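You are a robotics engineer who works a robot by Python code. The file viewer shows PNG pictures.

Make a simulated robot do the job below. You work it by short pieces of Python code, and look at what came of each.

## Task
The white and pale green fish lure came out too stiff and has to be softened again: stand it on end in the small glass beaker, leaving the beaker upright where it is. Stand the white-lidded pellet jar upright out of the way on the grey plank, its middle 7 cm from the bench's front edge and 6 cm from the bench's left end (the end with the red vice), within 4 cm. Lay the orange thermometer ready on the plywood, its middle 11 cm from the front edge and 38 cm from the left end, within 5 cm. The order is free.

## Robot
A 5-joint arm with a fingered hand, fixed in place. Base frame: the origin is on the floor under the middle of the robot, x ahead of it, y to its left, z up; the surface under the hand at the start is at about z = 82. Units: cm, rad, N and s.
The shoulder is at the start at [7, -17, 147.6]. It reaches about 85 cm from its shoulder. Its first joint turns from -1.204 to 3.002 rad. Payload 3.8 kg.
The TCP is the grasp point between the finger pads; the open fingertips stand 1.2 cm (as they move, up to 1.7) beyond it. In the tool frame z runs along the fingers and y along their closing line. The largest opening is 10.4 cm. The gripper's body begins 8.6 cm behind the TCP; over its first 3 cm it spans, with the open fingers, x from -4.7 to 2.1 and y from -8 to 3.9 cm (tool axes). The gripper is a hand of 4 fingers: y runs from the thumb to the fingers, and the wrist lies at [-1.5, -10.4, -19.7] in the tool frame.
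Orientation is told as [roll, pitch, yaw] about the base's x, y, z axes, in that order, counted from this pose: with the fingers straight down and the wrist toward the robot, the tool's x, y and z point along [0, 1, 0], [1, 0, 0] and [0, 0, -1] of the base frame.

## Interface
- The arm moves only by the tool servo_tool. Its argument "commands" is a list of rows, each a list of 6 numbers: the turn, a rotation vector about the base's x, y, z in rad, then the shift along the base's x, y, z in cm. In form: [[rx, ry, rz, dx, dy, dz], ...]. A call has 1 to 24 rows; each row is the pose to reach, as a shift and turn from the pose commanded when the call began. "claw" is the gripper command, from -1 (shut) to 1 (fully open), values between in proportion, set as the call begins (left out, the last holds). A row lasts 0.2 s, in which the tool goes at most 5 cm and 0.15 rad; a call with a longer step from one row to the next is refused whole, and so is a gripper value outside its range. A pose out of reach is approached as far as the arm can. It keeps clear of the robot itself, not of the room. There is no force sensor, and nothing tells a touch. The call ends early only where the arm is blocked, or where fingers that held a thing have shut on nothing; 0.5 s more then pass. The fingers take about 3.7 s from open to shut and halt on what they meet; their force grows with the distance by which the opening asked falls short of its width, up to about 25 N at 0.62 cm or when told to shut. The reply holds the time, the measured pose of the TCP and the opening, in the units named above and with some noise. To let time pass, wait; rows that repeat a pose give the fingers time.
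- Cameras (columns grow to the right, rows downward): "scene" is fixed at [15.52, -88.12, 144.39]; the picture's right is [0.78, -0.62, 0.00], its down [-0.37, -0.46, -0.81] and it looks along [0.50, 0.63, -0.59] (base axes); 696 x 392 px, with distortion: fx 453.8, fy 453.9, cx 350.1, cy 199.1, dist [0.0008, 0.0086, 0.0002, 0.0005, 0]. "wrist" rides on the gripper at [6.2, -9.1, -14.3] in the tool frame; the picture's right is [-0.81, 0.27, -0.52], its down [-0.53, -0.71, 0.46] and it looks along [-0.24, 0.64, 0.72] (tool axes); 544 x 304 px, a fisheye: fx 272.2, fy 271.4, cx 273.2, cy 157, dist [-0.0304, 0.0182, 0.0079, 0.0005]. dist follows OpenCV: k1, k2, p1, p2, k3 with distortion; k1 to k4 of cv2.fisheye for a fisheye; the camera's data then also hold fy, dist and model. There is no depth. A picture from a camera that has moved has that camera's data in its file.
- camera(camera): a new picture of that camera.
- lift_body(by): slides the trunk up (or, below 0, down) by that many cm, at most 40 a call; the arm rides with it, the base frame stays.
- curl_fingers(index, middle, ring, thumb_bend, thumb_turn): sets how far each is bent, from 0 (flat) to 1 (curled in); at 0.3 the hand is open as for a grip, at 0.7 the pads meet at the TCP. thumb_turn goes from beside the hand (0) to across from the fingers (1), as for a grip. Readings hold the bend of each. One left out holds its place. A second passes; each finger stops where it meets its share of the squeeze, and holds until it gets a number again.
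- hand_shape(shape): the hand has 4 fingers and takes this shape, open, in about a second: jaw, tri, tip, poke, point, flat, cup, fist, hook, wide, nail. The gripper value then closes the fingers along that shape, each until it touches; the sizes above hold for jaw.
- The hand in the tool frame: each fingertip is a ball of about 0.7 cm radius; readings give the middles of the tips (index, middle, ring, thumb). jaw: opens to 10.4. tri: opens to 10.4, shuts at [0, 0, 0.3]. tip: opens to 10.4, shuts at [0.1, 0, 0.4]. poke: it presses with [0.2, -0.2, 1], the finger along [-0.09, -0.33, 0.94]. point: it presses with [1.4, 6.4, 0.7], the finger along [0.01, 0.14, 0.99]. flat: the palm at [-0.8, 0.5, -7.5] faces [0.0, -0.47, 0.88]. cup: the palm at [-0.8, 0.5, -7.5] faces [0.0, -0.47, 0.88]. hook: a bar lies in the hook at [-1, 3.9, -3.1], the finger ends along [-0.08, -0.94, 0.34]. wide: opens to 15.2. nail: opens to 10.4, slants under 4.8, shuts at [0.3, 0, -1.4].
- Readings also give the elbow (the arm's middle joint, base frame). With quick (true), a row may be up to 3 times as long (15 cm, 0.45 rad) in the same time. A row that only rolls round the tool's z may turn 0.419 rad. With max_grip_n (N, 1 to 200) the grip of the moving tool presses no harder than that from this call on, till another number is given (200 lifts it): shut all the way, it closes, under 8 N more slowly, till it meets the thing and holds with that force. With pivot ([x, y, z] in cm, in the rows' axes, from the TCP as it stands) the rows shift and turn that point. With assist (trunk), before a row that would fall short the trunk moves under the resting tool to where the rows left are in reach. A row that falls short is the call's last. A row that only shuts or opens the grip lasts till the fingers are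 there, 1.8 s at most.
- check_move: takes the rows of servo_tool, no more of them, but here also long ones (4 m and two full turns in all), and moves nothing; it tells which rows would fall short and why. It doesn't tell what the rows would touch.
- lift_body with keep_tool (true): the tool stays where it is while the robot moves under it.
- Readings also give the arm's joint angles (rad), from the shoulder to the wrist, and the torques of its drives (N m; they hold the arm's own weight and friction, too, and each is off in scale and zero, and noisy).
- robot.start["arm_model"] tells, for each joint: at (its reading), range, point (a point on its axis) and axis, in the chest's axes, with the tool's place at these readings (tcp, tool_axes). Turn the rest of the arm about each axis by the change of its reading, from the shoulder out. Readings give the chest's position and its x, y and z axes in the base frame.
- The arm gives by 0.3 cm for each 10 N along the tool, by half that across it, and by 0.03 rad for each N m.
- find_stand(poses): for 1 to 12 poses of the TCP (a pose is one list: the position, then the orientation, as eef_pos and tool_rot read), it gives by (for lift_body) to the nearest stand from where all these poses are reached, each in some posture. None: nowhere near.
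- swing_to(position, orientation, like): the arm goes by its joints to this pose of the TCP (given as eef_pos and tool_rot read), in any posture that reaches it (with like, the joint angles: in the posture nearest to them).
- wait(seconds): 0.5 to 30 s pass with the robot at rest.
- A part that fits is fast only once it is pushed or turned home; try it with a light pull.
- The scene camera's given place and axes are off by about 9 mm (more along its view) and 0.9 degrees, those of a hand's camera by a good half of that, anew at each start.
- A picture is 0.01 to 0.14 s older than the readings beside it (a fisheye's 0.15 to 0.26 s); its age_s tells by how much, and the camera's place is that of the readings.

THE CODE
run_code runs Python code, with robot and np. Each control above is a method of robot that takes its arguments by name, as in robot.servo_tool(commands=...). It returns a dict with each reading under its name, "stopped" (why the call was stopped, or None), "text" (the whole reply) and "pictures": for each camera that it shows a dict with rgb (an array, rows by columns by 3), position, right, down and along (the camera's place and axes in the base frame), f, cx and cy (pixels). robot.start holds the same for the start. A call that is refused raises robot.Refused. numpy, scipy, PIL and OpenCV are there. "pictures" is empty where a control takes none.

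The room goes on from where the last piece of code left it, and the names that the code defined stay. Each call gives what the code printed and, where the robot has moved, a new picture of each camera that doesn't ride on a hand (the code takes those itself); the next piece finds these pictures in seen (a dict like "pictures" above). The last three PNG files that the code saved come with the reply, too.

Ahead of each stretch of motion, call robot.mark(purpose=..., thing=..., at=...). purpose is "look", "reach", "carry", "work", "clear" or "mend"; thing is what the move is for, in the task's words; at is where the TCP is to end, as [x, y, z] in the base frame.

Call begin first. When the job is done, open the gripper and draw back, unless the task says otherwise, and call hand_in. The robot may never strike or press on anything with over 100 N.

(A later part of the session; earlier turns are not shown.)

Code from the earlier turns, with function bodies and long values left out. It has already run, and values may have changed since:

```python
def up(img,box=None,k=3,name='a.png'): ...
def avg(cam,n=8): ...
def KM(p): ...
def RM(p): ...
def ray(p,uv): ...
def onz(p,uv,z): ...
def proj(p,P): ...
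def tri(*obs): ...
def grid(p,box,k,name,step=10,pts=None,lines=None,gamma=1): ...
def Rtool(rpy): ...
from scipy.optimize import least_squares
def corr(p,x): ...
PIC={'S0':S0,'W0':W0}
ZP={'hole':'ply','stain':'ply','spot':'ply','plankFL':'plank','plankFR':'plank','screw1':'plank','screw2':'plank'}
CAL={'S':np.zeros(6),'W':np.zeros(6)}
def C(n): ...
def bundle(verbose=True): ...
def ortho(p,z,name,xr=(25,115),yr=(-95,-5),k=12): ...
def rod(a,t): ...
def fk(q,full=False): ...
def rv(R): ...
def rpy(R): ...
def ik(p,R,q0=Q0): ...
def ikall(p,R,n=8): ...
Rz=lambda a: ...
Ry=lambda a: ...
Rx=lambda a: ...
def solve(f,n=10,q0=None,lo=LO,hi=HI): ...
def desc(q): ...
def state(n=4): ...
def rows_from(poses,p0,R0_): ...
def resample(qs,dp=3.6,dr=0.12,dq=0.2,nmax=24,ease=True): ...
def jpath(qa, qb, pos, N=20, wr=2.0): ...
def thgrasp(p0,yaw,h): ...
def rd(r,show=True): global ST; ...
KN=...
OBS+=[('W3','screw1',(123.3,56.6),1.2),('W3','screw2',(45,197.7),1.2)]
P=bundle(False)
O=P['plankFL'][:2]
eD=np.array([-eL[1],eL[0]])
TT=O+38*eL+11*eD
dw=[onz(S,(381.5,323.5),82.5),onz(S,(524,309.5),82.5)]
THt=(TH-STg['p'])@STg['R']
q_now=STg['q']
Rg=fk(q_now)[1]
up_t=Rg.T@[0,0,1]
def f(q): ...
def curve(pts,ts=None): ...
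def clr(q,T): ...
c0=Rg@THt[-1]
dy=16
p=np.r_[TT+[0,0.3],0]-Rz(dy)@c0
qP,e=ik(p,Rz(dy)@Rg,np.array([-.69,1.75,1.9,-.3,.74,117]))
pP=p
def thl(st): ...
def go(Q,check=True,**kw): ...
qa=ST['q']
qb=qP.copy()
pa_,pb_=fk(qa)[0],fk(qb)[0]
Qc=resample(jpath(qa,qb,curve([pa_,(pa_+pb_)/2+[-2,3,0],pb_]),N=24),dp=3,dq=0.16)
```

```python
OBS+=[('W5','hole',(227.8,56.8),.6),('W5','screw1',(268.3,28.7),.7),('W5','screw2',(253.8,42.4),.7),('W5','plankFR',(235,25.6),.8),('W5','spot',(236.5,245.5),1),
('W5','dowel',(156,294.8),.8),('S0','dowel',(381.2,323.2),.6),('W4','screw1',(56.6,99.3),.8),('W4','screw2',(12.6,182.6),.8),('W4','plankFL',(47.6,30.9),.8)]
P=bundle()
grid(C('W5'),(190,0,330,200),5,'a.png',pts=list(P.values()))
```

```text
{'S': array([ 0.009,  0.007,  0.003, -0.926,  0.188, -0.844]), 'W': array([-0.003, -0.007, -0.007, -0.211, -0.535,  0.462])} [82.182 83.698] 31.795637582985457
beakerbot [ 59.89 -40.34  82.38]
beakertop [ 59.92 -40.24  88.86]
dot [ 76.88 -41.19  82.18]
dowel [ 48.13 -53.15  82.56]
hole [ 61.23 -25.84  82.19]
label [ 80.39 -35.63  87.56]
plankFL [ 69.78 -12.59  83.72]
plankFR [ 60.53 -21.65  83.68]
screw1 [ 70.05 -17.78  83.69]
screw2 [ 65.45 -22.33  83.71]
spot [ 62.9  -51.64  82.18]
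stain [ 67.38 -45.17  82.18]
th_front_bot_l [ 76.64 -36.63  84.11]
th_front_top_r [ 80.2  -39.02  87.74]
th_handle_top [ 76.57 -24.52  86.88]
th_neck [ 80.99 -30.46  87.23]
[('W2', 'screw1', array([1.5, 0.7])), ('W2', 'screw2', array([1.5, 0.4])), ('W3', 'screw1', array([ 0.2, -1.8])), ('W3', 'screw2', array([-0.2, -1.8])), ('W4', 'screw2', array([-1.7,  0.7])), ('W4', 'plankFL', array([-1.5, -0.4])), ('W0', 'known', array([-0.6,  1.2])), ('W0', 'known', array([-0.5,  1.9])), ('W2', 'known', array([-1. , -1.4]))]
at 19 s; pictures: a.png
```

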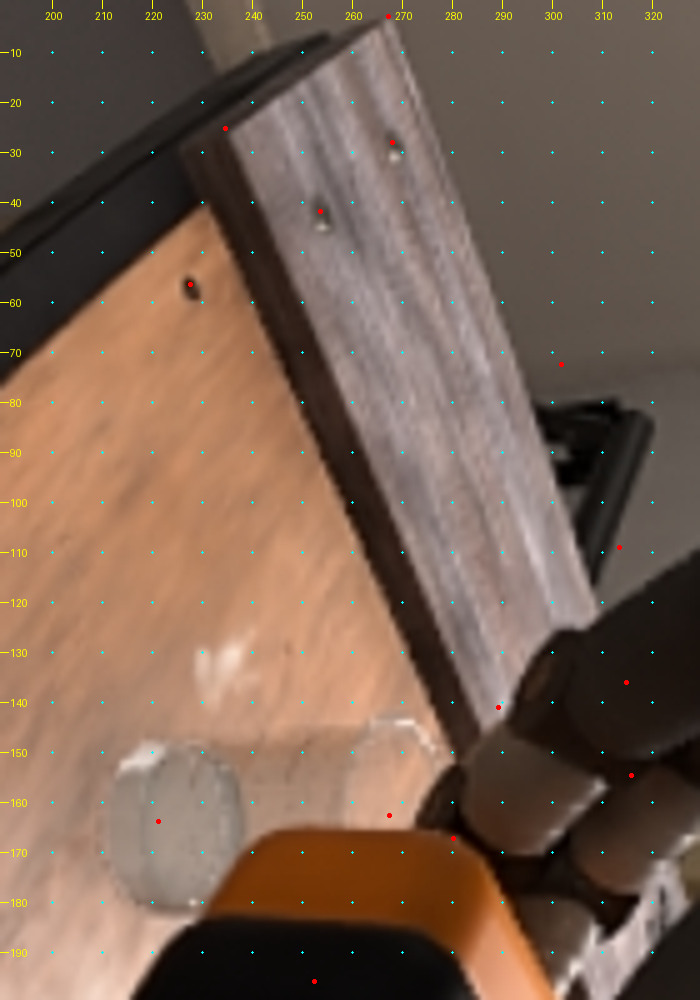

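```python
rd(robot.lift_body(by=-11.25))
grid(corr(avg('scene',4),CAL['S']),(290,220,450,340),6,'a.png',lines=thl(ST))
if abs(ST['p'][2]-84.2)<0.4:
    robot.mark(purpose='clear',thing='orange thermometer',at=[48.7,-43.6,91.2])
    rd(robot.servo_tool(commands=[[0]*6],claw=0.15))
    rd(robot.lift_body(by=7))
PIC['W6']=avg('wrist');PIC['S6']=avg('scene');ST6=ST
grid(C('W6'),(0,0,544,304),2.5,'b.png',step=20,pts=list(P.values()))
```

```text
stopped None t 21.1 p [ 48.82 -43.59  84.34] open 3.47 bend [0.57, 0.56, 1.0, 0.55, 1.0] tq [ 7.37  9.56 -0.89 -0.84  0.04 -0.06  0.08]
   q[ -0.71   1.82   1.92  -0.27   0.82 116.47] p[ 48.8 -43.6  84.3] yaw 46 yel -3 xel -37 z[ 0.4  -0.44 -0.8 ] elbow[ 15. -50. 121.] fkerr [-0.05 -0.06 -0.03] [-0.002 -0.     0.001]
   tips [[0.88, 2.39, 0.4], [-0.9, 2.5, 0.4], [-2.46, -0.43, -6.6], [0.03, -2.91, 0.27]] 
   world [[50.12, -41.58, 83.38], [51.25, -42.45, 84.44], [47.32, -42.29, 91.11], [46.89, -45.78, 84.25]]
stopped None t 22.6 p [ 48.79 -43.58  84.15] open 6.05 bend [0.47, 0.47, 0.95, 0.47, 1.0] tq [ 7.39  9.5  -0.79 -0.31  0.03 -0.1   0.13]
   q[ -0.71   1.82   1.92  -0.27   0.82 116.39] p[ 48.8 -43.6  84.2] yaw 46 yel -3 xel -37 z[ 0.4  -0.44 -0.8 ] elbow[ 15. -50. 121.] fkerr [-0.02 -0.07  0.08] [-0.002 -0.     0.001]
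   tips [[0.79, 3.7, 0.46], [-0.93, 3.65, 0.42], [-2.55, -0.7, -5.61], [0.0, -3.79, 0.28]] 
   world [[51.07, -40.7, 83.13], [52.05, -41.64, 84.2], [47.56, -42.96, 90.2], [46.27, -46.43, 84.11]]
stopped None t 24.0 p [ 48.85 -43.72  91.22] open 6.05 bend [0.47, 0.47, 0.95, 0.47, 1.0] tq [ 7.78 10.28 -0.71 -0.44  0.02 -0.14  0.19]
   q[ -0.71   1.82   1.92  -0.27   0.81 123.51] p[ 48.7 -43.7  91.3] yaw 46 yel -3 xel -37 z[ 0.4  -0.44 -0.8 ] elbow[ 15. -50. 128.] fkerr [-0.13  0.06  0.07] [-0.001 -0.001  0.   ]
   tips [[0.79, 3.7, 0.46], [-0.93, 3.65, 0.42], [-2.55, -0.7, -5.61], [0.0, -3.79, 0.28]] 
   world [[51.13, -40.84, 90.2], [52.11, -41.78, 91.27], [47.62, -43.1, 97.27], [46.33, -46.57, 91.18]]
at 24 s; pictures: scene, a.png, b.png
```

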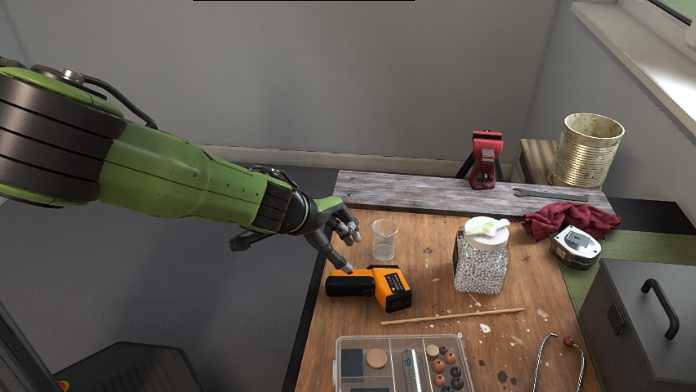

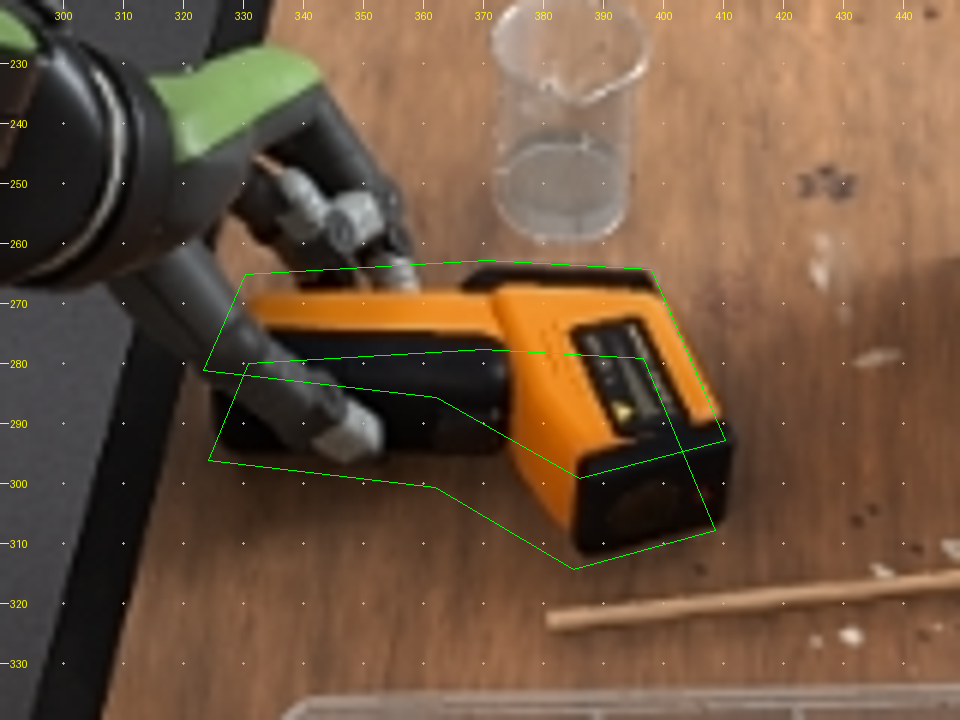

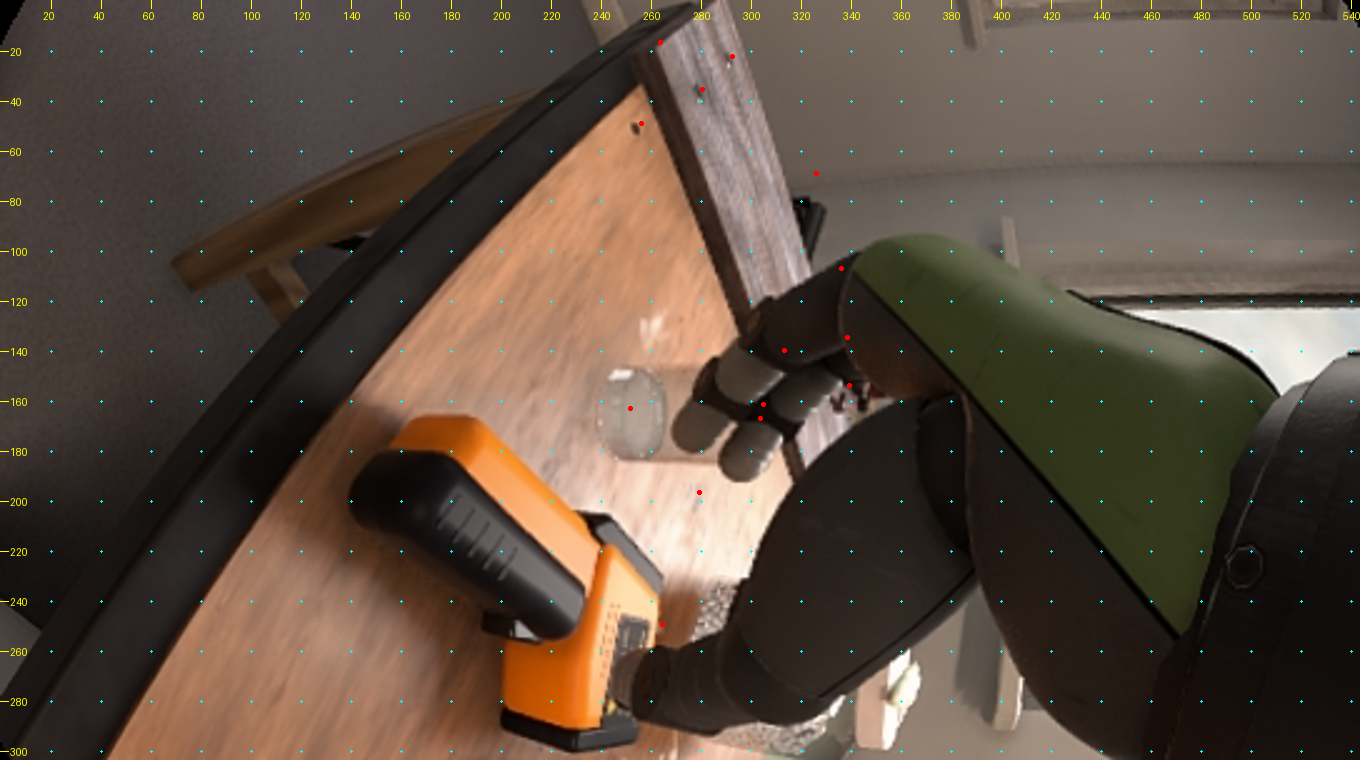

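```python
grid(C('W6'),(325,245,385,304),16,'a.png',step=5,gamma=1.8)
Sx=avg('scene',20);PIC['S6']=Sx
grid(C('S6'),(455,208,517,256),20,'b.png',step=5,gamma=4)
grid(C('W5'),(300,255,360,304),16,'c.png',step=5,gamma=1.8)
```

```text
at 24 s; pictures: a.png, b.png, c.png
```

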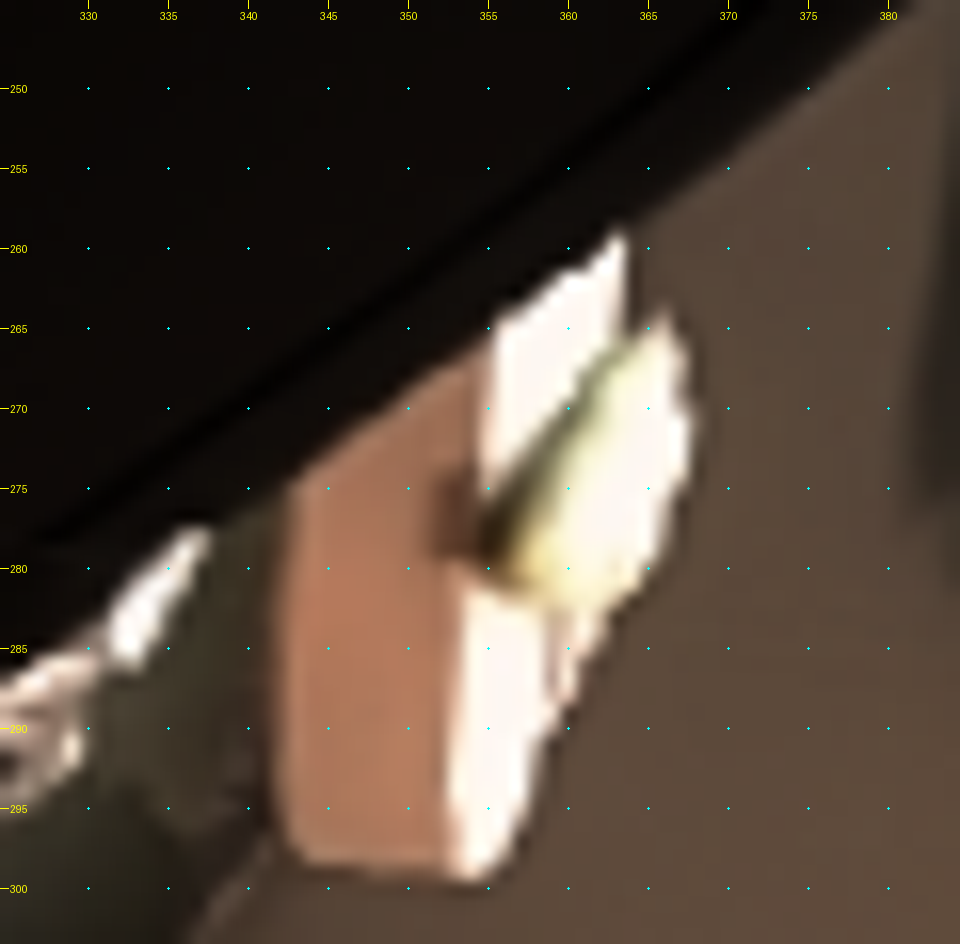

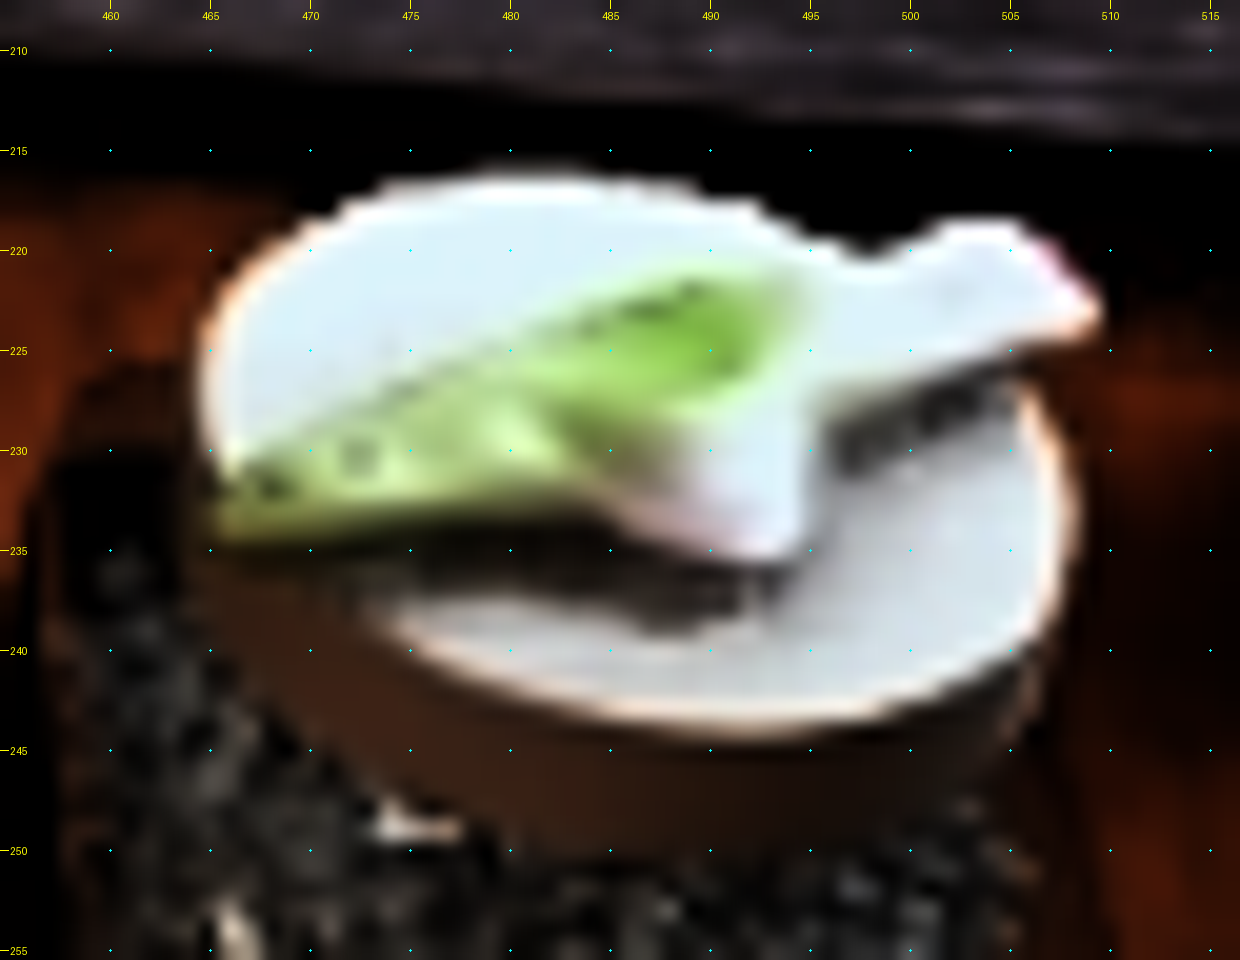

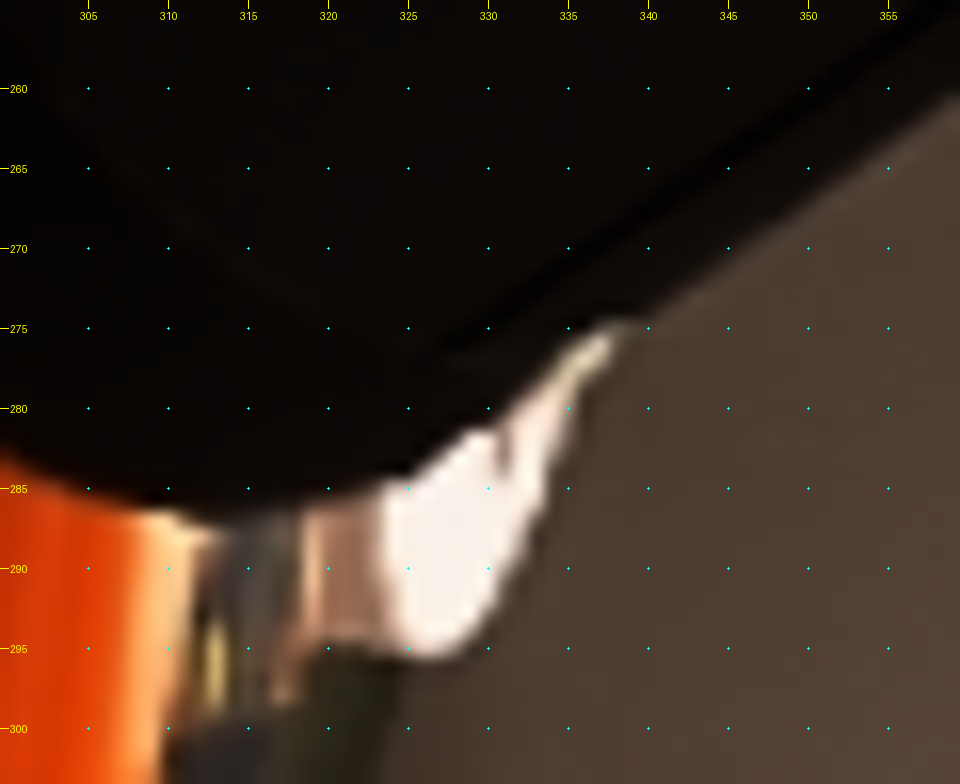

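```python
EX={}
def C(n): return corr(PIC[n],CAL[n[0]]+EX.get(n,0))
def bundle(verbose=True):
    names=sorted({o[1] for o in OBS}); names=[n for n in names if sum(o[1]==n for o in OBS)>1]
    pn_=sorted({o[0] for o in OBS}|{o[0] for o in KN}); wn=[n for n in pn_ if n[0]=='W']
    P0=[tri(*[(C(o[0]),o[2]) for o in OBS if o[1]==n])[0] for n in names]; m=14+6*len(wn)
    x0=np.r_[CAL['S'],CAL['W'],82,83.5,np.zeros(6*len(wn)),np.ravel(P0)]
    def res(x,lab=False):
        ex=dict(zip(wn,x[14:m].reshape(-1,6)))
        cs={n:corr(PIC[n],x[:6] if n[0]=='S' else x[6:12]+ex[n]) for n in pn_}
        P=dict(zip(names,x[m:].reshape(-1,3))); r=[];l=[]
        for pn,n,uv,sg in OBS:
            if n in P: e=(proj(cs[pn],P[n])[0]-uv); r+=list(e/sg); l.append((pn,n,e))
        for pn,X,uv,sg in KN: e=(proj(cs[pn] if pn[0]=='S' else corr(PIC[pn],x[6:12]),X)[0]-uv); r+=list(e/sg); l.append((pn,'known',e))
        for n,t in ZP.items():
            if n in P: r.append((P[n][2]-(x[12] if t=='ply' else x[13]))/0.08)
        r+=list(x[:3]/0.011)+list(x[3:6]/[.6,.6,.9])+list(x[6:9]/0.007)+list(x[9:12]/0.35)+[(x[12]-82)/0.5]
        for n in wn: r+=list(ex[n]/[.002,.002,.002,.07,.07,.07])
        return l if lab else np.array(r)
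    s=least_squares(res,x0,loss='soft_l1',f_scale=2,x_scale='jac',max_nfev=30)
    CAL['S']=s.x[:6];CAL['W']=s.x[6:12];EX.update(zip(wn,s.x[14:m].reshape(-1,6)))
    P=dict(zip(names,s.x[m:].reshape(-1,3)))
    if verbose:
        print(CAL,s.x[12:14],s.cost); print({n:P[n].round(2).tolist() for n in names if n[:2]!='th'})
        print([(a,b,e.round(1)) for a,b,e in res(s.x,True) if np.abs(e).max()>1.2])
    return P
OBS+=[('W6','hole',(253.7,50.6),.6),('W6','screw1',(290.5,23.5),.8),('W6','screw2',(279,36.7),.8)]
P=bundle()
def circ(c,r,n=60): a=np.linspace(0,2*np.pi,n); return np.c_[c[0]+r*np.cos(a),c[1]+r*np.sin(a),np.full(n,c[2])]
def fitcirc(ob,x0):
    cs={n:C(n) for n in ob}
    def f(x):
        r=[]
        for n,uvs in ob.items():
            U=proj(cs[n],circ(x[:3],x[3],200)); A=U[:-1];D=np.diff(U,axis=0)
            for uv in uvs:
                t=np.clip(((uv-A)*D).sum(1)/(D*D).sum(1),0,1); E=uv-A-D*t[:,None]; i=np.argmin((E*E).sum(1)); r.append((D[i,0]*E[i,1]-D[i,1]*E[i,0])/np.linalg.norm(D[i]))
        return r
    s=least_squares(f,x0); return s.x,np.round(s.fun,1)
LID={'S6':[(464.3,226.5),(468,219.8),(481,215.8),(492,217.8),(508.5,233),(505,240.7),(492,244.5),(480,242),(475,239.6)],'W6':[(355.2,266),(352.7,285),(352,295),(354,299.5),(357.5,295),(363.7,261)],'W5':[(326.5,295.6),(323,288)]}
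lid,e=fitcirc(LID,[68.6,-55.9,94,3.6]);print(lid,e)
print(tri((C('S6'),(465.3,233.6)),(C('W6'),(356.5,280))))
for z in(.5,.8): print([onz(C('S6'),uv,lid[2]+z).round(2) for uv in[(465.3,233.6),(507.5,221),(494,235)]])
ortho(C('S6'),lid[2]+.6,'a.png',(62,76),(-63,-49),60)
```

```text
{'S': array([ 0.011,  0.011,  0.004, -0.66 ,  0.159, -1.267]), 'W': array([-0.005, -0.007, -0.005, -0.263, -0.469,  0.265])} [82.077 83.627] 18.401271486568252
{'beakerbot': [59.73, -40.49, 82.36], 'beakertop': [59.78, -40.37, 88.85], 'dot': [76.8, -41.23, 82.07], 'dowel': [48.04, -53.31, 82.46], 'hole': [61.06, -25.9, 82.08], 'label': [80.31, -35.67, 87.48], 'plankFL': [69.61, -12.6, 83.65], 'plankFR': [60.33, -21.71, 83.61], 'screw1': [69.87, -17.79, 83.62], 'screw2': [65.28, -22.38, 83.63], 'spot': [62.86, -51.77, 82.08], 'stain': [67.3, -45.31, 82.08]}
[('W0', 'known', array([-0.4,  1.4])), ('W2', 'known', array([-0.5, -2. ])), ('W2', 'known', array([ 0.8, -1.6]))]
[ 69.166 -55.975  93.742   3.761] [-0.1  0.1  0.4 -0.  -0.6 -0.4 -0.3 -0.8 -1.   0.8  0.8  1.2  0.8  0.5
  0.5  0.6 -0.5]
(array([ 64.81, -54.93,  94.31]), array([0.17, 0.17]))
[array([ 65.07, -54.7 ,  94.24]), array([ 73.44, -57.02,  94.24]), array([ 68.59, -57.91,  94.24])]
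[array([ 64.77, -54.9 ,  94.54]), array([ 73.09, -57.21,  94.54]), array([ 68.27, -58.09,  94.54])]
at 24 s; pictures: a.png
```

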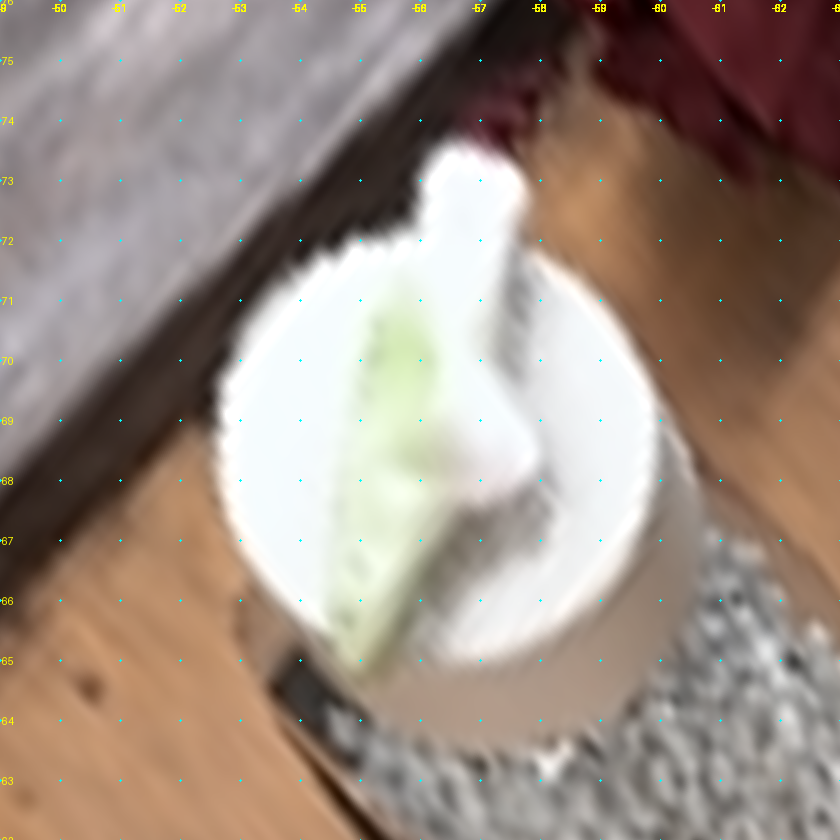

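```python
def lgrasp(pg,az,tilt,h,wl=1.5):
    t0v=Rz(az)[:,0]
    def f(q):
        p,R=fk(q); return np.r_[60*(p-pg),57*R[:,1]@t0v,wl*57*R[2,1],150*(R[2,0]-np.sin(np.radians(tilt))),20*(q[5]-h)]
    return solve(f,1,np.array([.84,.67,1.2,-1.3,1.7,h]))[0][1]
pg=np.array([66.6,-55.35,94.95])
for tilt in(35,45,55):
  for h in(105,110,115,120): print(desc(lgrasp(pg,-15,tilt,h)))
HS=np.array([[0,3.5,.4,.8],[0,-3.5,.3,.9],[0,5,-3.5,1],[0,-4,-4,1.3],[-2.5,3,-3,1.2],[-2.5,0,-4,1.2],[-1,2,-8,3],[-1,-4,-10,3.8],[-1.5,-8,-16,4.5],[-1.5,-10.4,-19.7,5],[6.2,-9.1,-14.3,3]])
OB={'beaker':([59.8,-40.35],2.8,89),'jar':([69.17,-56],5.6,92.2),'lid':([69.17,-56],3.75,93.8),'th1':([47.5,-42.5],3.5,86),'th2':([53,-48.5],5,86)}
def hclr(q,extra=None):
    p,R,js=fk(q,True); H=HS if extra is None else np.vstack([HS,extra]); X=p+H[:,:3]@R.T; r=H[:,3]
    X=np.vstack([X]+[js[2]+(js[3]-js[2])*t for t in(0,.25,.5,.75,1)]); r=np.r_[r,7,6,5,5,5.5]; o=[]
    for n,(c,rr,zt) in OB.items():
        d=np.hypot(np.maximum(np.linalg.norm(X[:,:2]-c,axis=1)-rr,0),np.maximum(X[:,2]-zt,0))-r; o.append('%s %.1f(%d)'%(n,d.min(),d.argmin()))
    d=np.hypot(np.maximum(-(X[:,:2]-O)@eD,0),np.maximum(X[:,2]-83,0))-r; o.append('bench %.1f'%d.min())
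    return ' '.join(o)
qL=lgrasp(pg,-15,45,113.5); print(hclr(qL))
qa=ST['q'];qb=qL.copy();qb[5]=qa[5];pa_,pb_=fk(qa)[0],fk(qb)[0]
Qc=resample(jpath(qa,qb,curve([pa_,[51,-45,97.5],[58,-50,102.5],pb_],[0,.3,.65,1]),N=24),dp=3.6,dr=0.14,dq=0.2);print(len(Qc))
for q in Qc: print(desc(q),hclr(q))
```

```text
q[  1.06   0.65   1.17  -1.55   1.39 105.01] p[ 66.6 -55.4  94.9] yaw -92 yel -5 xel 37 z[ 0.6   0.05 -0.8 ] elbow[ 32. -37.  94.]
q[  0.95   0.64   1.18  -1.49   1.46 110.01] p[ 66.6 -55.4  94.9] yaw -93 yel -5 xel 36 z[ 0.6   0.03 -0.8 ] elbow[ 31. -37.  97.]
q[  0.86   0.63   1.16  -1.4    1.52 115.  ] p[ 66.6 -55.4  94.9] yaw -94 yel -5 xel 36 z[ 0.59  0.03 -0.8 ] elbow[ 30. -37.  99.]
q[  0.79   0.62   1.11  -1.3    1.57 120.  ] p[ 66.6 -55.4  95. ] yaw -94 yel -5 xel 36 z[ 0.59  0.04 -0.81] elbow[ 29. -37. 103.]
q[  0.93   0.67   1.32  -1.47   1.57 105.  ] p[ 66.6 -55.4  94.9] yaw -95 yel -3 xel 46 z[ 0.72 -0.02 -0.69] elbow[ 30. -38.  91.]
q[  0.82   0.67   1.31  -1.4    1.64 110.  ] p[ 66.6 -55.4  94.9] yaw -95 yel -3 xel 46 z[ 0.72 -0.03 -0.7 ] elbow[ 28. -38.  94.]
q[  0.73   0.66   1.28  -1.3    1.7  115.  ] p[ 66.6 -55.4  95. ] yaw -95 yel -4 xel 45 z[ 0.71 -0.02 -0.7 ] elbow[ 27. -38.  97.]
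q[  0.66   0.64   1.23  -1.19   1.74 119.99] p[ 66.6 -55.4  95. ] yaw -95 yel -4 xel 45 z[ 0.71 -0.   -0.7 ] elbow[ 26. -37. 100.]
q[  0.81   0.71   1.42  -1.36   1.75 105.  ] p[ 66.6 -55.4  95. ] yaw -96 yel -3 xel 55 z[ 0.82 -0.06 -0.57] elbow[ 28. -39.  89.]
q[  0.71   0.7    1.41  -1.27   1.81 110.  ] p[ 66.6 -55.4  95. ] yaw -96 yel -3 xel 55 z[ 0.82 -0.05 -0.57] elbow[ 26. -39.  92.]
q[  0.62   0.69   1.36  -1.17   1.86 114.99] p[ 66.6 -55.4  95. ] yaw -95 yel -4 xel 54 z[ 0.81 -0.03 -0.58] elbow[ 25. -39.  95.]
q[  0.56   0.67   1.3   -1.05   1.89 119.99] p[ 66.6 -55.4  95. ] yaw -94 yel -4 xel 54 z[ 0.81 -0.01 -0.58] elbow[ 24. -38.  99.]
beaker 11.0(7) jar 1.4(0) lid -0.1(0) th1 10.9(12) th2 10.5(5) bench 10.5
22
q[ -0.7    1.79   1.94  -0.31   0.83 123.51] p[ 48.8 -43.7  91.6] yaw 44 yel -1 xel -37 z[ 0.4  -0.45 -0.8 ] elbow[ 14. -50. 127.] beaker 5.2(0) jar 16.5(0) lid 18.1(4) th1 4.5(0) th2 4.9(0) bench 7.4
q[ -0.66   1.75   1.97  -0.38   0.86 123.51] p[ 49.  -43.7  92.4] yaw 39 yel 2 xel -37 z[ 0.4  -0.45 -0.79] elbow[ 13. -50. 126.] beaker 5.3(0) jar 16.1(0) lid 17.9(4) th1 5.1(1) th2 5.5(1) bench 8.1
q[ -0.61   1.68   2.01  -0.48   0.9  123.51] p[ 49.2 -43.8  93.4] yaw 33 yel 6 xel -37 z[ 0.4  -0.46 -0.79] elbow[ 12. -51. 125.] beaker 5.9(0) jar 15.5(0) lid 17.3(0) th1 5.9(1) th2 6.2(1) bench 8.9
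q[ -0.55   1.62   2.03  -0.56   0.94 123.51] p[ 49.5 -44.1  94.5] yaw 27 yel 11 xel -35 z[ 0.4  -0.45 -0.8 ] elbow[ 10. -51. 123.] beaker 6.6(0) jar 14.9(0) lid 16.6(0) th1 6.7(1) th2 6.9(1) bench 9.7
q[ -0.49   1.55   2.05  -0.63   0.99 123.51] p[ 49.9 -44.3  95.5] yaw 20 yel 16 xel -32 z[ 0.41 -0.44 -0.8 ] elbow[  9. -51. 122.] beaker 7.6(0) jar 14.5(0) lid 16.0(0) th1 7.4(1) th2 7.6(1) bench 10.4
q[ -0.44   1.49   2.06  -0.69   1.03 123.51] p[ 50.4 -44.6  96.5] yaw 14 yel 21 xel -28 z[ 0.42 -0.42 -0.81] elbow[  8. -51. 120.] beaker 8.6(0) jar 14.1(0) lid 15.4(0) th1 8.1(1) th2 8.2(1) bench 11.1
q[ -0.38   1.42   2.07  -0.75   1.07 123.51] p[ 50.9 -44.9  97.3] yaw 7 yel 25 xel -24 z[ 0.43 -0.39 -0.81] elbow[  8. -51. 118.] beaker 9.6(0) jar 13.8(0) lid 14.9(0) th1 8.7(1) th2 8.8(1) bench 11.7
q[ -0.31   1.34   2.07  -0.81   1.11 123.51] p[ 51.6 -45.4  98.2] yaw -1 yel 29 xel -18 z[ 0.45 -0.37 -0.81] elbow[  7. -50. 115.] beaker 10.7(0) jar 13.4(0) lid 14.4(0) th1 9.3(1) th2 9.3(1) bench 12.3
q[ -0.24   1.27   2.05  -0.85   1.14 123.51] p[ 52.3 -45.9  99. ] yaw -9 yel 32 xel -13 z[ 0.47 -0.34 -0.81] elbow[  7. -49. 113.] beaker 10.8(1) jar 13.1(0) lid 13.8(0) th1 10.0(1) th2 10.0(1) bench 13.0
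q[ -0.17   1.2    2.03  -0.9    1.17 123.51] p[ 53.3 -46.6  99.8] yaw -17 yel 35 xel -7 z[ 0.5  -0.31 -0.81] elbow[  8. -49. 111.] beaker 10.7(1) jar 12.7(0) lid 13.2(0) th1 10.7(1) th2 10.6(1) bench 13.6
q[ -0.09   1.13   2.    -0.94   1.21 123.51] p[ 54.3 -47.4 100.5] yaw -26 yel 36 xel -1 z[ 0.52 -0.28 -0.81] elbow[  9. -48. 109.] beaker 10.7(1) jar 12.4(0) lid 12.6(0) th1 11.5(1) th2 11.3(1) bench 14.3
q[ -0.01   1.06   1.96  -0.98   1.24 123.51] p[ 55.4 -48.2 101.2] yaw -36 yel 37 xel 5 z[ 0.55 -0.25 -0.8 ] elbow[ 10. -47. 107.] beaker 10.8(1) jar 12.1(0) lid 12.1(0) th1 12.5(1) th2 12.0(1) bench 15.0
q[  0.07   1.     1.92  -1.03   1.27 123.51] p[ 56.6 -49.  101.8] yaw -45 yel 35 xel 11 z[ 0.57 -0.23 -0.79] elbow[ 11. -46. 105.] beaker 11.1(1) jar 12.0(0) lid 11.6(0) th1 13.6(1) th2 12.7(1) bench 15.7
q[  0.15   0.94   1.87  -1.08   1.31 123.51] p[ 57.7 -49.9 102.4] yaw -54 yel 33 xel 17 z[ 0.59 -0.2  -0.78] elbow[ 13. -44. 104.] beaker 11.5(1) jar 11.8(0) lid 11.2(0) th1 14.8(1) th2 13.4(1) bench 16.4
q[  0.23   0.89   1.82  -1.13   1.35 123.51] p[ 58.9 -50.6 102.9] yaw -62 yel 29 xel 23 z[ 0.61 -0.17 -0.78] elbow[ 15. -43. 103.] beaker 12.1(1) jar 11.2(1) lid 10.9(0) th1 16.0(1) th2 14.0(1) bench 17.0
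q[  0.32   0.84   1.76  -1.18   1.4  123.51] p[ 60.1 -51.4 103.3] yaw -69 yel 25 xel 29 z[ 0.62 -0.14 -0.77] elbow[ 17. -42. 103.] beaker 12.8(1) jar 10.8(1) lid 10.7(0) th1 17.4(1) th2 14.7(1) bench 17.7
q[  0.4    0.8    1.69  -1.22   1.45 123.51] p[ 61.3 -52.1 103.7] yaw -75 yel 20 xel 34 z[ 0.64 -0.12 -0.76] elbow[ 19. -41. 103.] beaker 13.7(1) jar 10.6(1) lid 10.3(1) th1 18.9(1) th2 15.6(1) bench 17.9
q[  0.49   0.76   1.61  -1.26   1.5  123.51] p[ 62.6 -52.9 104.1] yaw -81 yel 15 xel 38 z[ 0.66 -0.09 -0.75] elbow[ 21. -40. 103.] beaker 14.7(1) jar 10.6(1) lid 9.9(1) th1 20.1(12) th2 16.6(1) bench 17.7
q[  0.57   0.72   1.52  -1.3    1.56 123.51] p[ 63.9 -53.8 104.5] yaw -86 yel 9 xel 42 z[ 0.68 -0.07 -0.73] elbow[ 23. -39. 104.] beaker 15.8(1) jar 10.8(1) lid 9.8(1) th1 19.5(12) th2 17.8(1) bench 17.7
q[  0.66   0.69   1.42  -1.32   1.62 123.51] p[ 65.2 -54.6 104.7] yaw -91 yel 3 xel 44 z[ 0.7  -0.04 -0.72] elbow[ 25. -39. 105.] beaker 17.0(1) jar 11.3(1) lid 9.9(1) th1 19.3(12) th2 19.0(1) bench 18.1
q[  0.73   0.67   1.34  -1.33   1.66 123.51] p[ 66.1 -55.1 104.9] yaw -94 yel -2 xel 45 z[ 0.71 -0.03 -0.71] elbow[ 27. -38. 106.] beaker 18.0(1) jar 11.5(0) lid 9.9(0) th1 19.4(12) th2 19.5(5) bench 18.5
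q[  0.76   0.66   1.3   -1.33   1.68 123.51] p[ 66.6 -55.4 105. ] yaw -95 yel -4 xel 45 z[ 0.71 -0.02 -0.7 ] elbow[ 28. -38. 106.] beaker 18.4(1) jar 11.5(0) lid 9.9(0) th1 19.4(11) th2 19.6(4) bench 18.8
at 24 s; pictures: none, as the robot has not moved
```

```python
qL=lgrasp(pg,-15,45,115.5,wl=1.3); print(desc(qL))
robot.mark(purpose='reach',thing='white and pale green fish lure',at=[float(v) for v in pg])
rd(robot.hand_shape(shape='tip'))
qa=ST['q'];qb=qL.copy();qb[5]=qa[5];pa_,pb_=fk(qa)[0],fk(qb)[0]
Qc=resample(jpath(qa,qb,curve([pa_,[51,-45,97],[58,-50,101],pb_],[0,.3,.65,1]),N=24),dp=3.6,dr=0.135,dq=0.2);print(len(Qc))
go(Qc,claw=-0.2)
PIC['W7']=avg('wrist');PIC['S7']=avg('scene');ST7=ST
grid(C('W7'),(0,0,544,304),2.5,'b.png',step=20,pts=list(P.values()),lines=[circ(lid,lid[3])])
grid(C('S7'),(430,140,540,260),8,'a.png',pts=ST['tw'])
```

```text
q[  0.73   0.66   1.27  -1.3    1.72 115.5 ] p[ 66.6 -55.4  95. ] yaw -96 yel -5 xel 45 z[ 0.71 -0.02 -0.7 ] elbow[ 27. -38.  98.]
stopped None t 24.9 p [ 48.86 -43.69  91.27] open 9.17 bend [0.32, 0.92, 0.95, 0.33, 0.98] tq [ 7.74  9.58 -0.58 -0.4   0.   -0.07  0.11]
   q[ -0.71   1.82   1.92  -0.27   0.82 123.51] p[ 48.8 -43.7  91.3] yaw 46 yel -3 xel -37 z[ 0.4  -0.44 -0.8 ] elbow[ 15. -50. 128.] fkerr [-0.1   0.04  0.06] [-0.001 -0.     0.   ]
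   tips [[0.03, 5.81, 0.19], [-0.91, -0.45, -4.61], [-2.55, -0.7, -5.61], [-0.03, -5.91, 0.16]] 
   world [[52.95, -39.58, 90.82], [47.23, -42.46, 95.52], [47.63, -43.07, 97.32], [44.84, -48.02, 91.44]]
23
stopped None t 32.7 p [ 66.7  -55.54 102.66] open 4.27 bend [0.54, 0.93, 0.95, 0.54, 1.0] tq [14.43  7.97 -0.84  4.43  0.04  0.71  0.08]
   q[  0.73   0.66   1.26  -1.29   1.72 123.65] p[ 66.6 -55.5 102.8] yaw -96 yel -5 xel 45 z[ 0.71 -0.02 -0.7 ] elbow[ 27. -38. 106.] fkerr [-0.07  0.05  0.11] [-0.002  0.     0.001]
   tips [[0.02, 2.86, 0.34], [-0.95, -0.37, -4.69], [-2.45, -0.73, -5.44], [-0.04, -2.92, 0.28]] 
   world [[66.65, -58.38, 102.19], [62.73, -54.97, 105.3], [61.19, -54.4, 104.79], [67.18, -52.65, 102.68]]
  aim q[  0.73   0.66   1.27  -1.3    1.72 123.51] p[ 66.6 -55.4 103. ] yaw -96 yel -5 xel 45 z[ 0.71 -0.02 -0.7 ] elbow[ 27. -38. 106.]
at 33 s; pictures: scene, b.png, a.png
```

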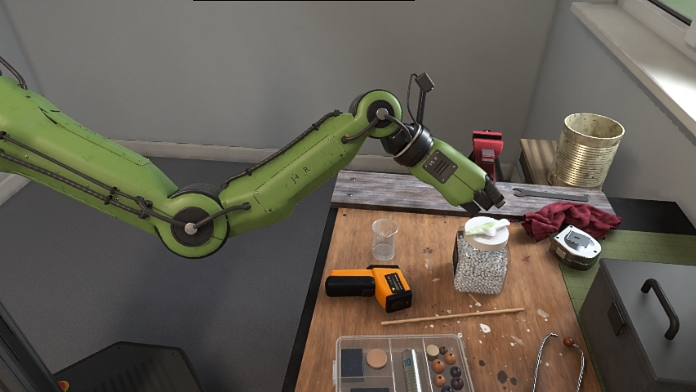

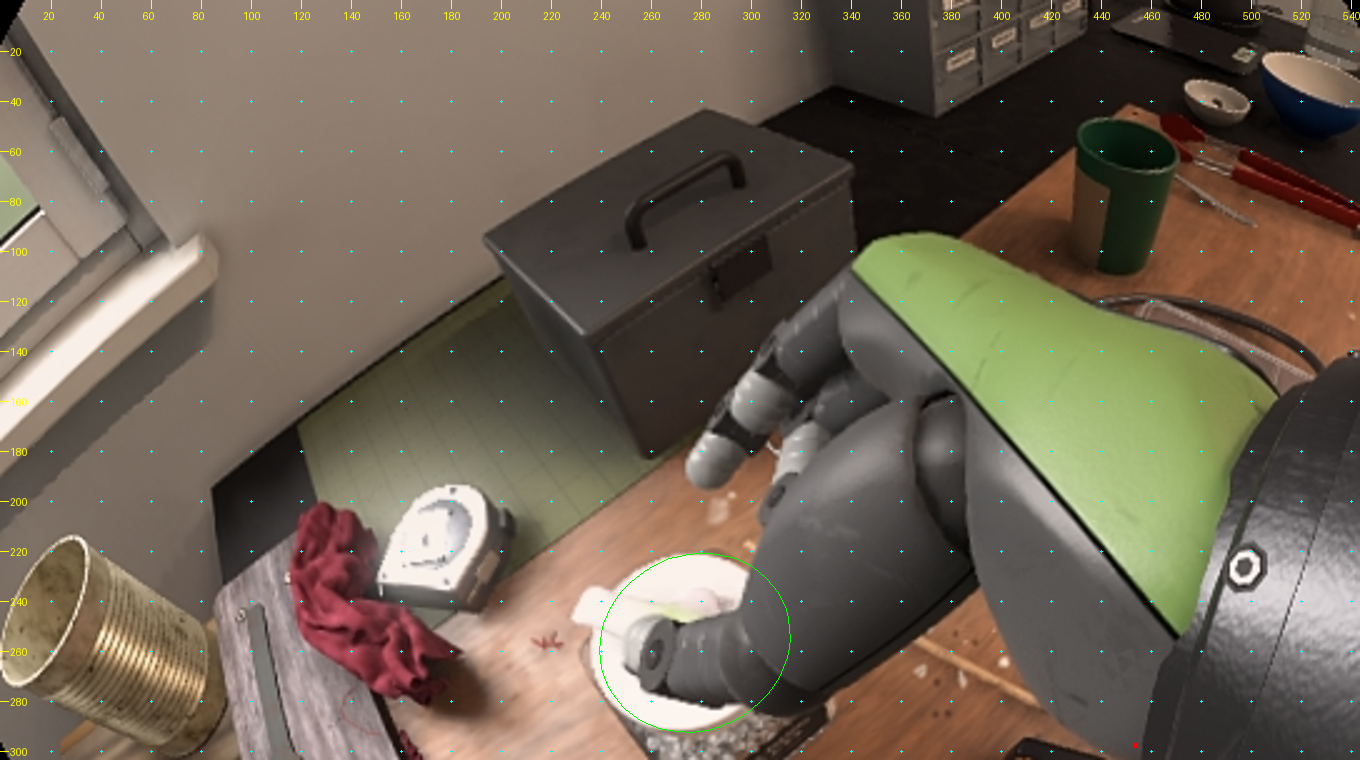

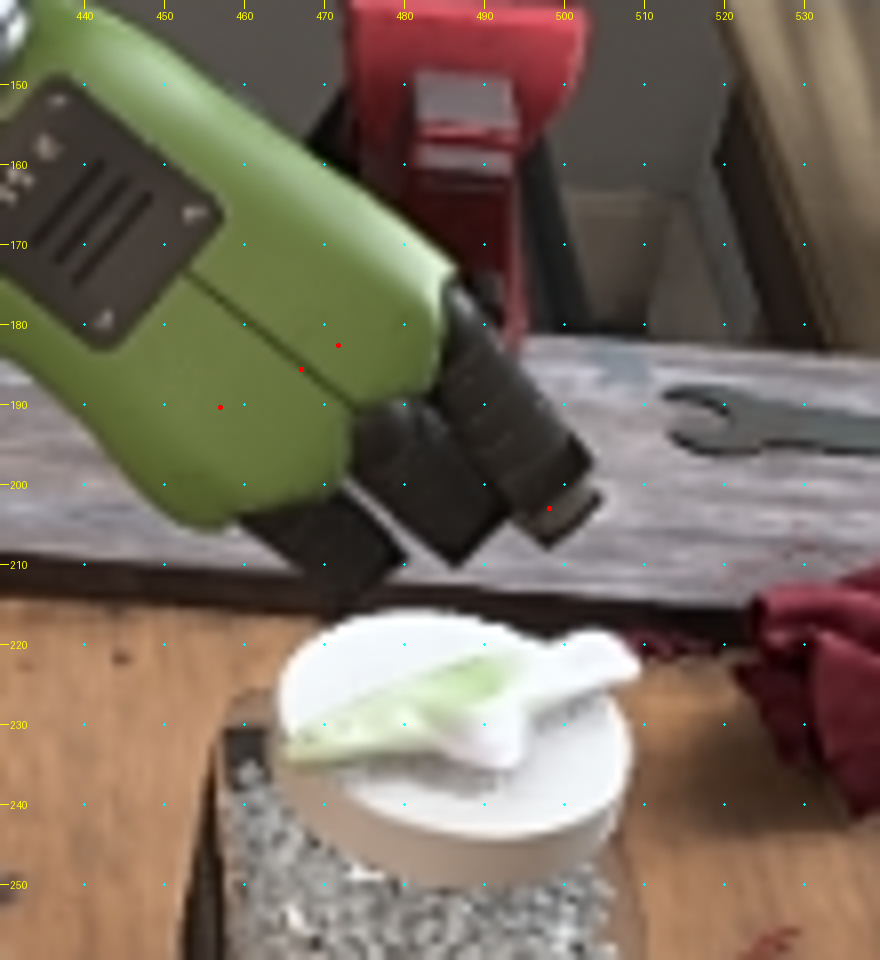

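```python
rd(robot.lift_body(by=-5.5))
PIC['W8']=avg('wrist',12);PIC['S8']=avg('scene');ST8=ST
grid(C('W8'),(195,160,325,290),8,'b.png',pts=ST['tw'],lines=[circ(lid,lid[3])],gamma=2.5)
grid(C('W7'),(205,200,335,304),8,'c.png',lines=[circ(lid,lid[3])],gamma=2.5)
grid(C('S8'),(430,170,540,280),8,'a.png',pts=ST['tw'])
```

```text
stopped None t 33.9 p [ 66.75 -55.42  97.33] open 4.27 bend [0.54, 0.93, 0.95, 0.54, 1.0] tq [13.23  7.98 -0.92  4.63  0.08  0.72  0.07]
   q[  0.73   0.66   1.27  -1.3    1.72 117.93] p[ 66.6 -55.4  97.3] yaw -96 yel -5 xel 45 z[ 0.72 -0.02 -0.7 ] elbow[ 27. -38. 100.] fkerr [-0.1  -0.   -0.08] [0.001 0.001 0.001]
   tips [[0.02, 2.86, 0.34], [-0.95, -0.37, -4.69], [-2.45, -0.73, -5.44], [-0.04, -2.92, 0.28]] 
   world [[66.71, -58.26, 96.87], [62.77, -54.84, 99.95], [61.24, -54.28, 99.44], [67.23, -52.53, 97.35]]
at 34 s; pictures: scene, b.png, c.png, a.png
```

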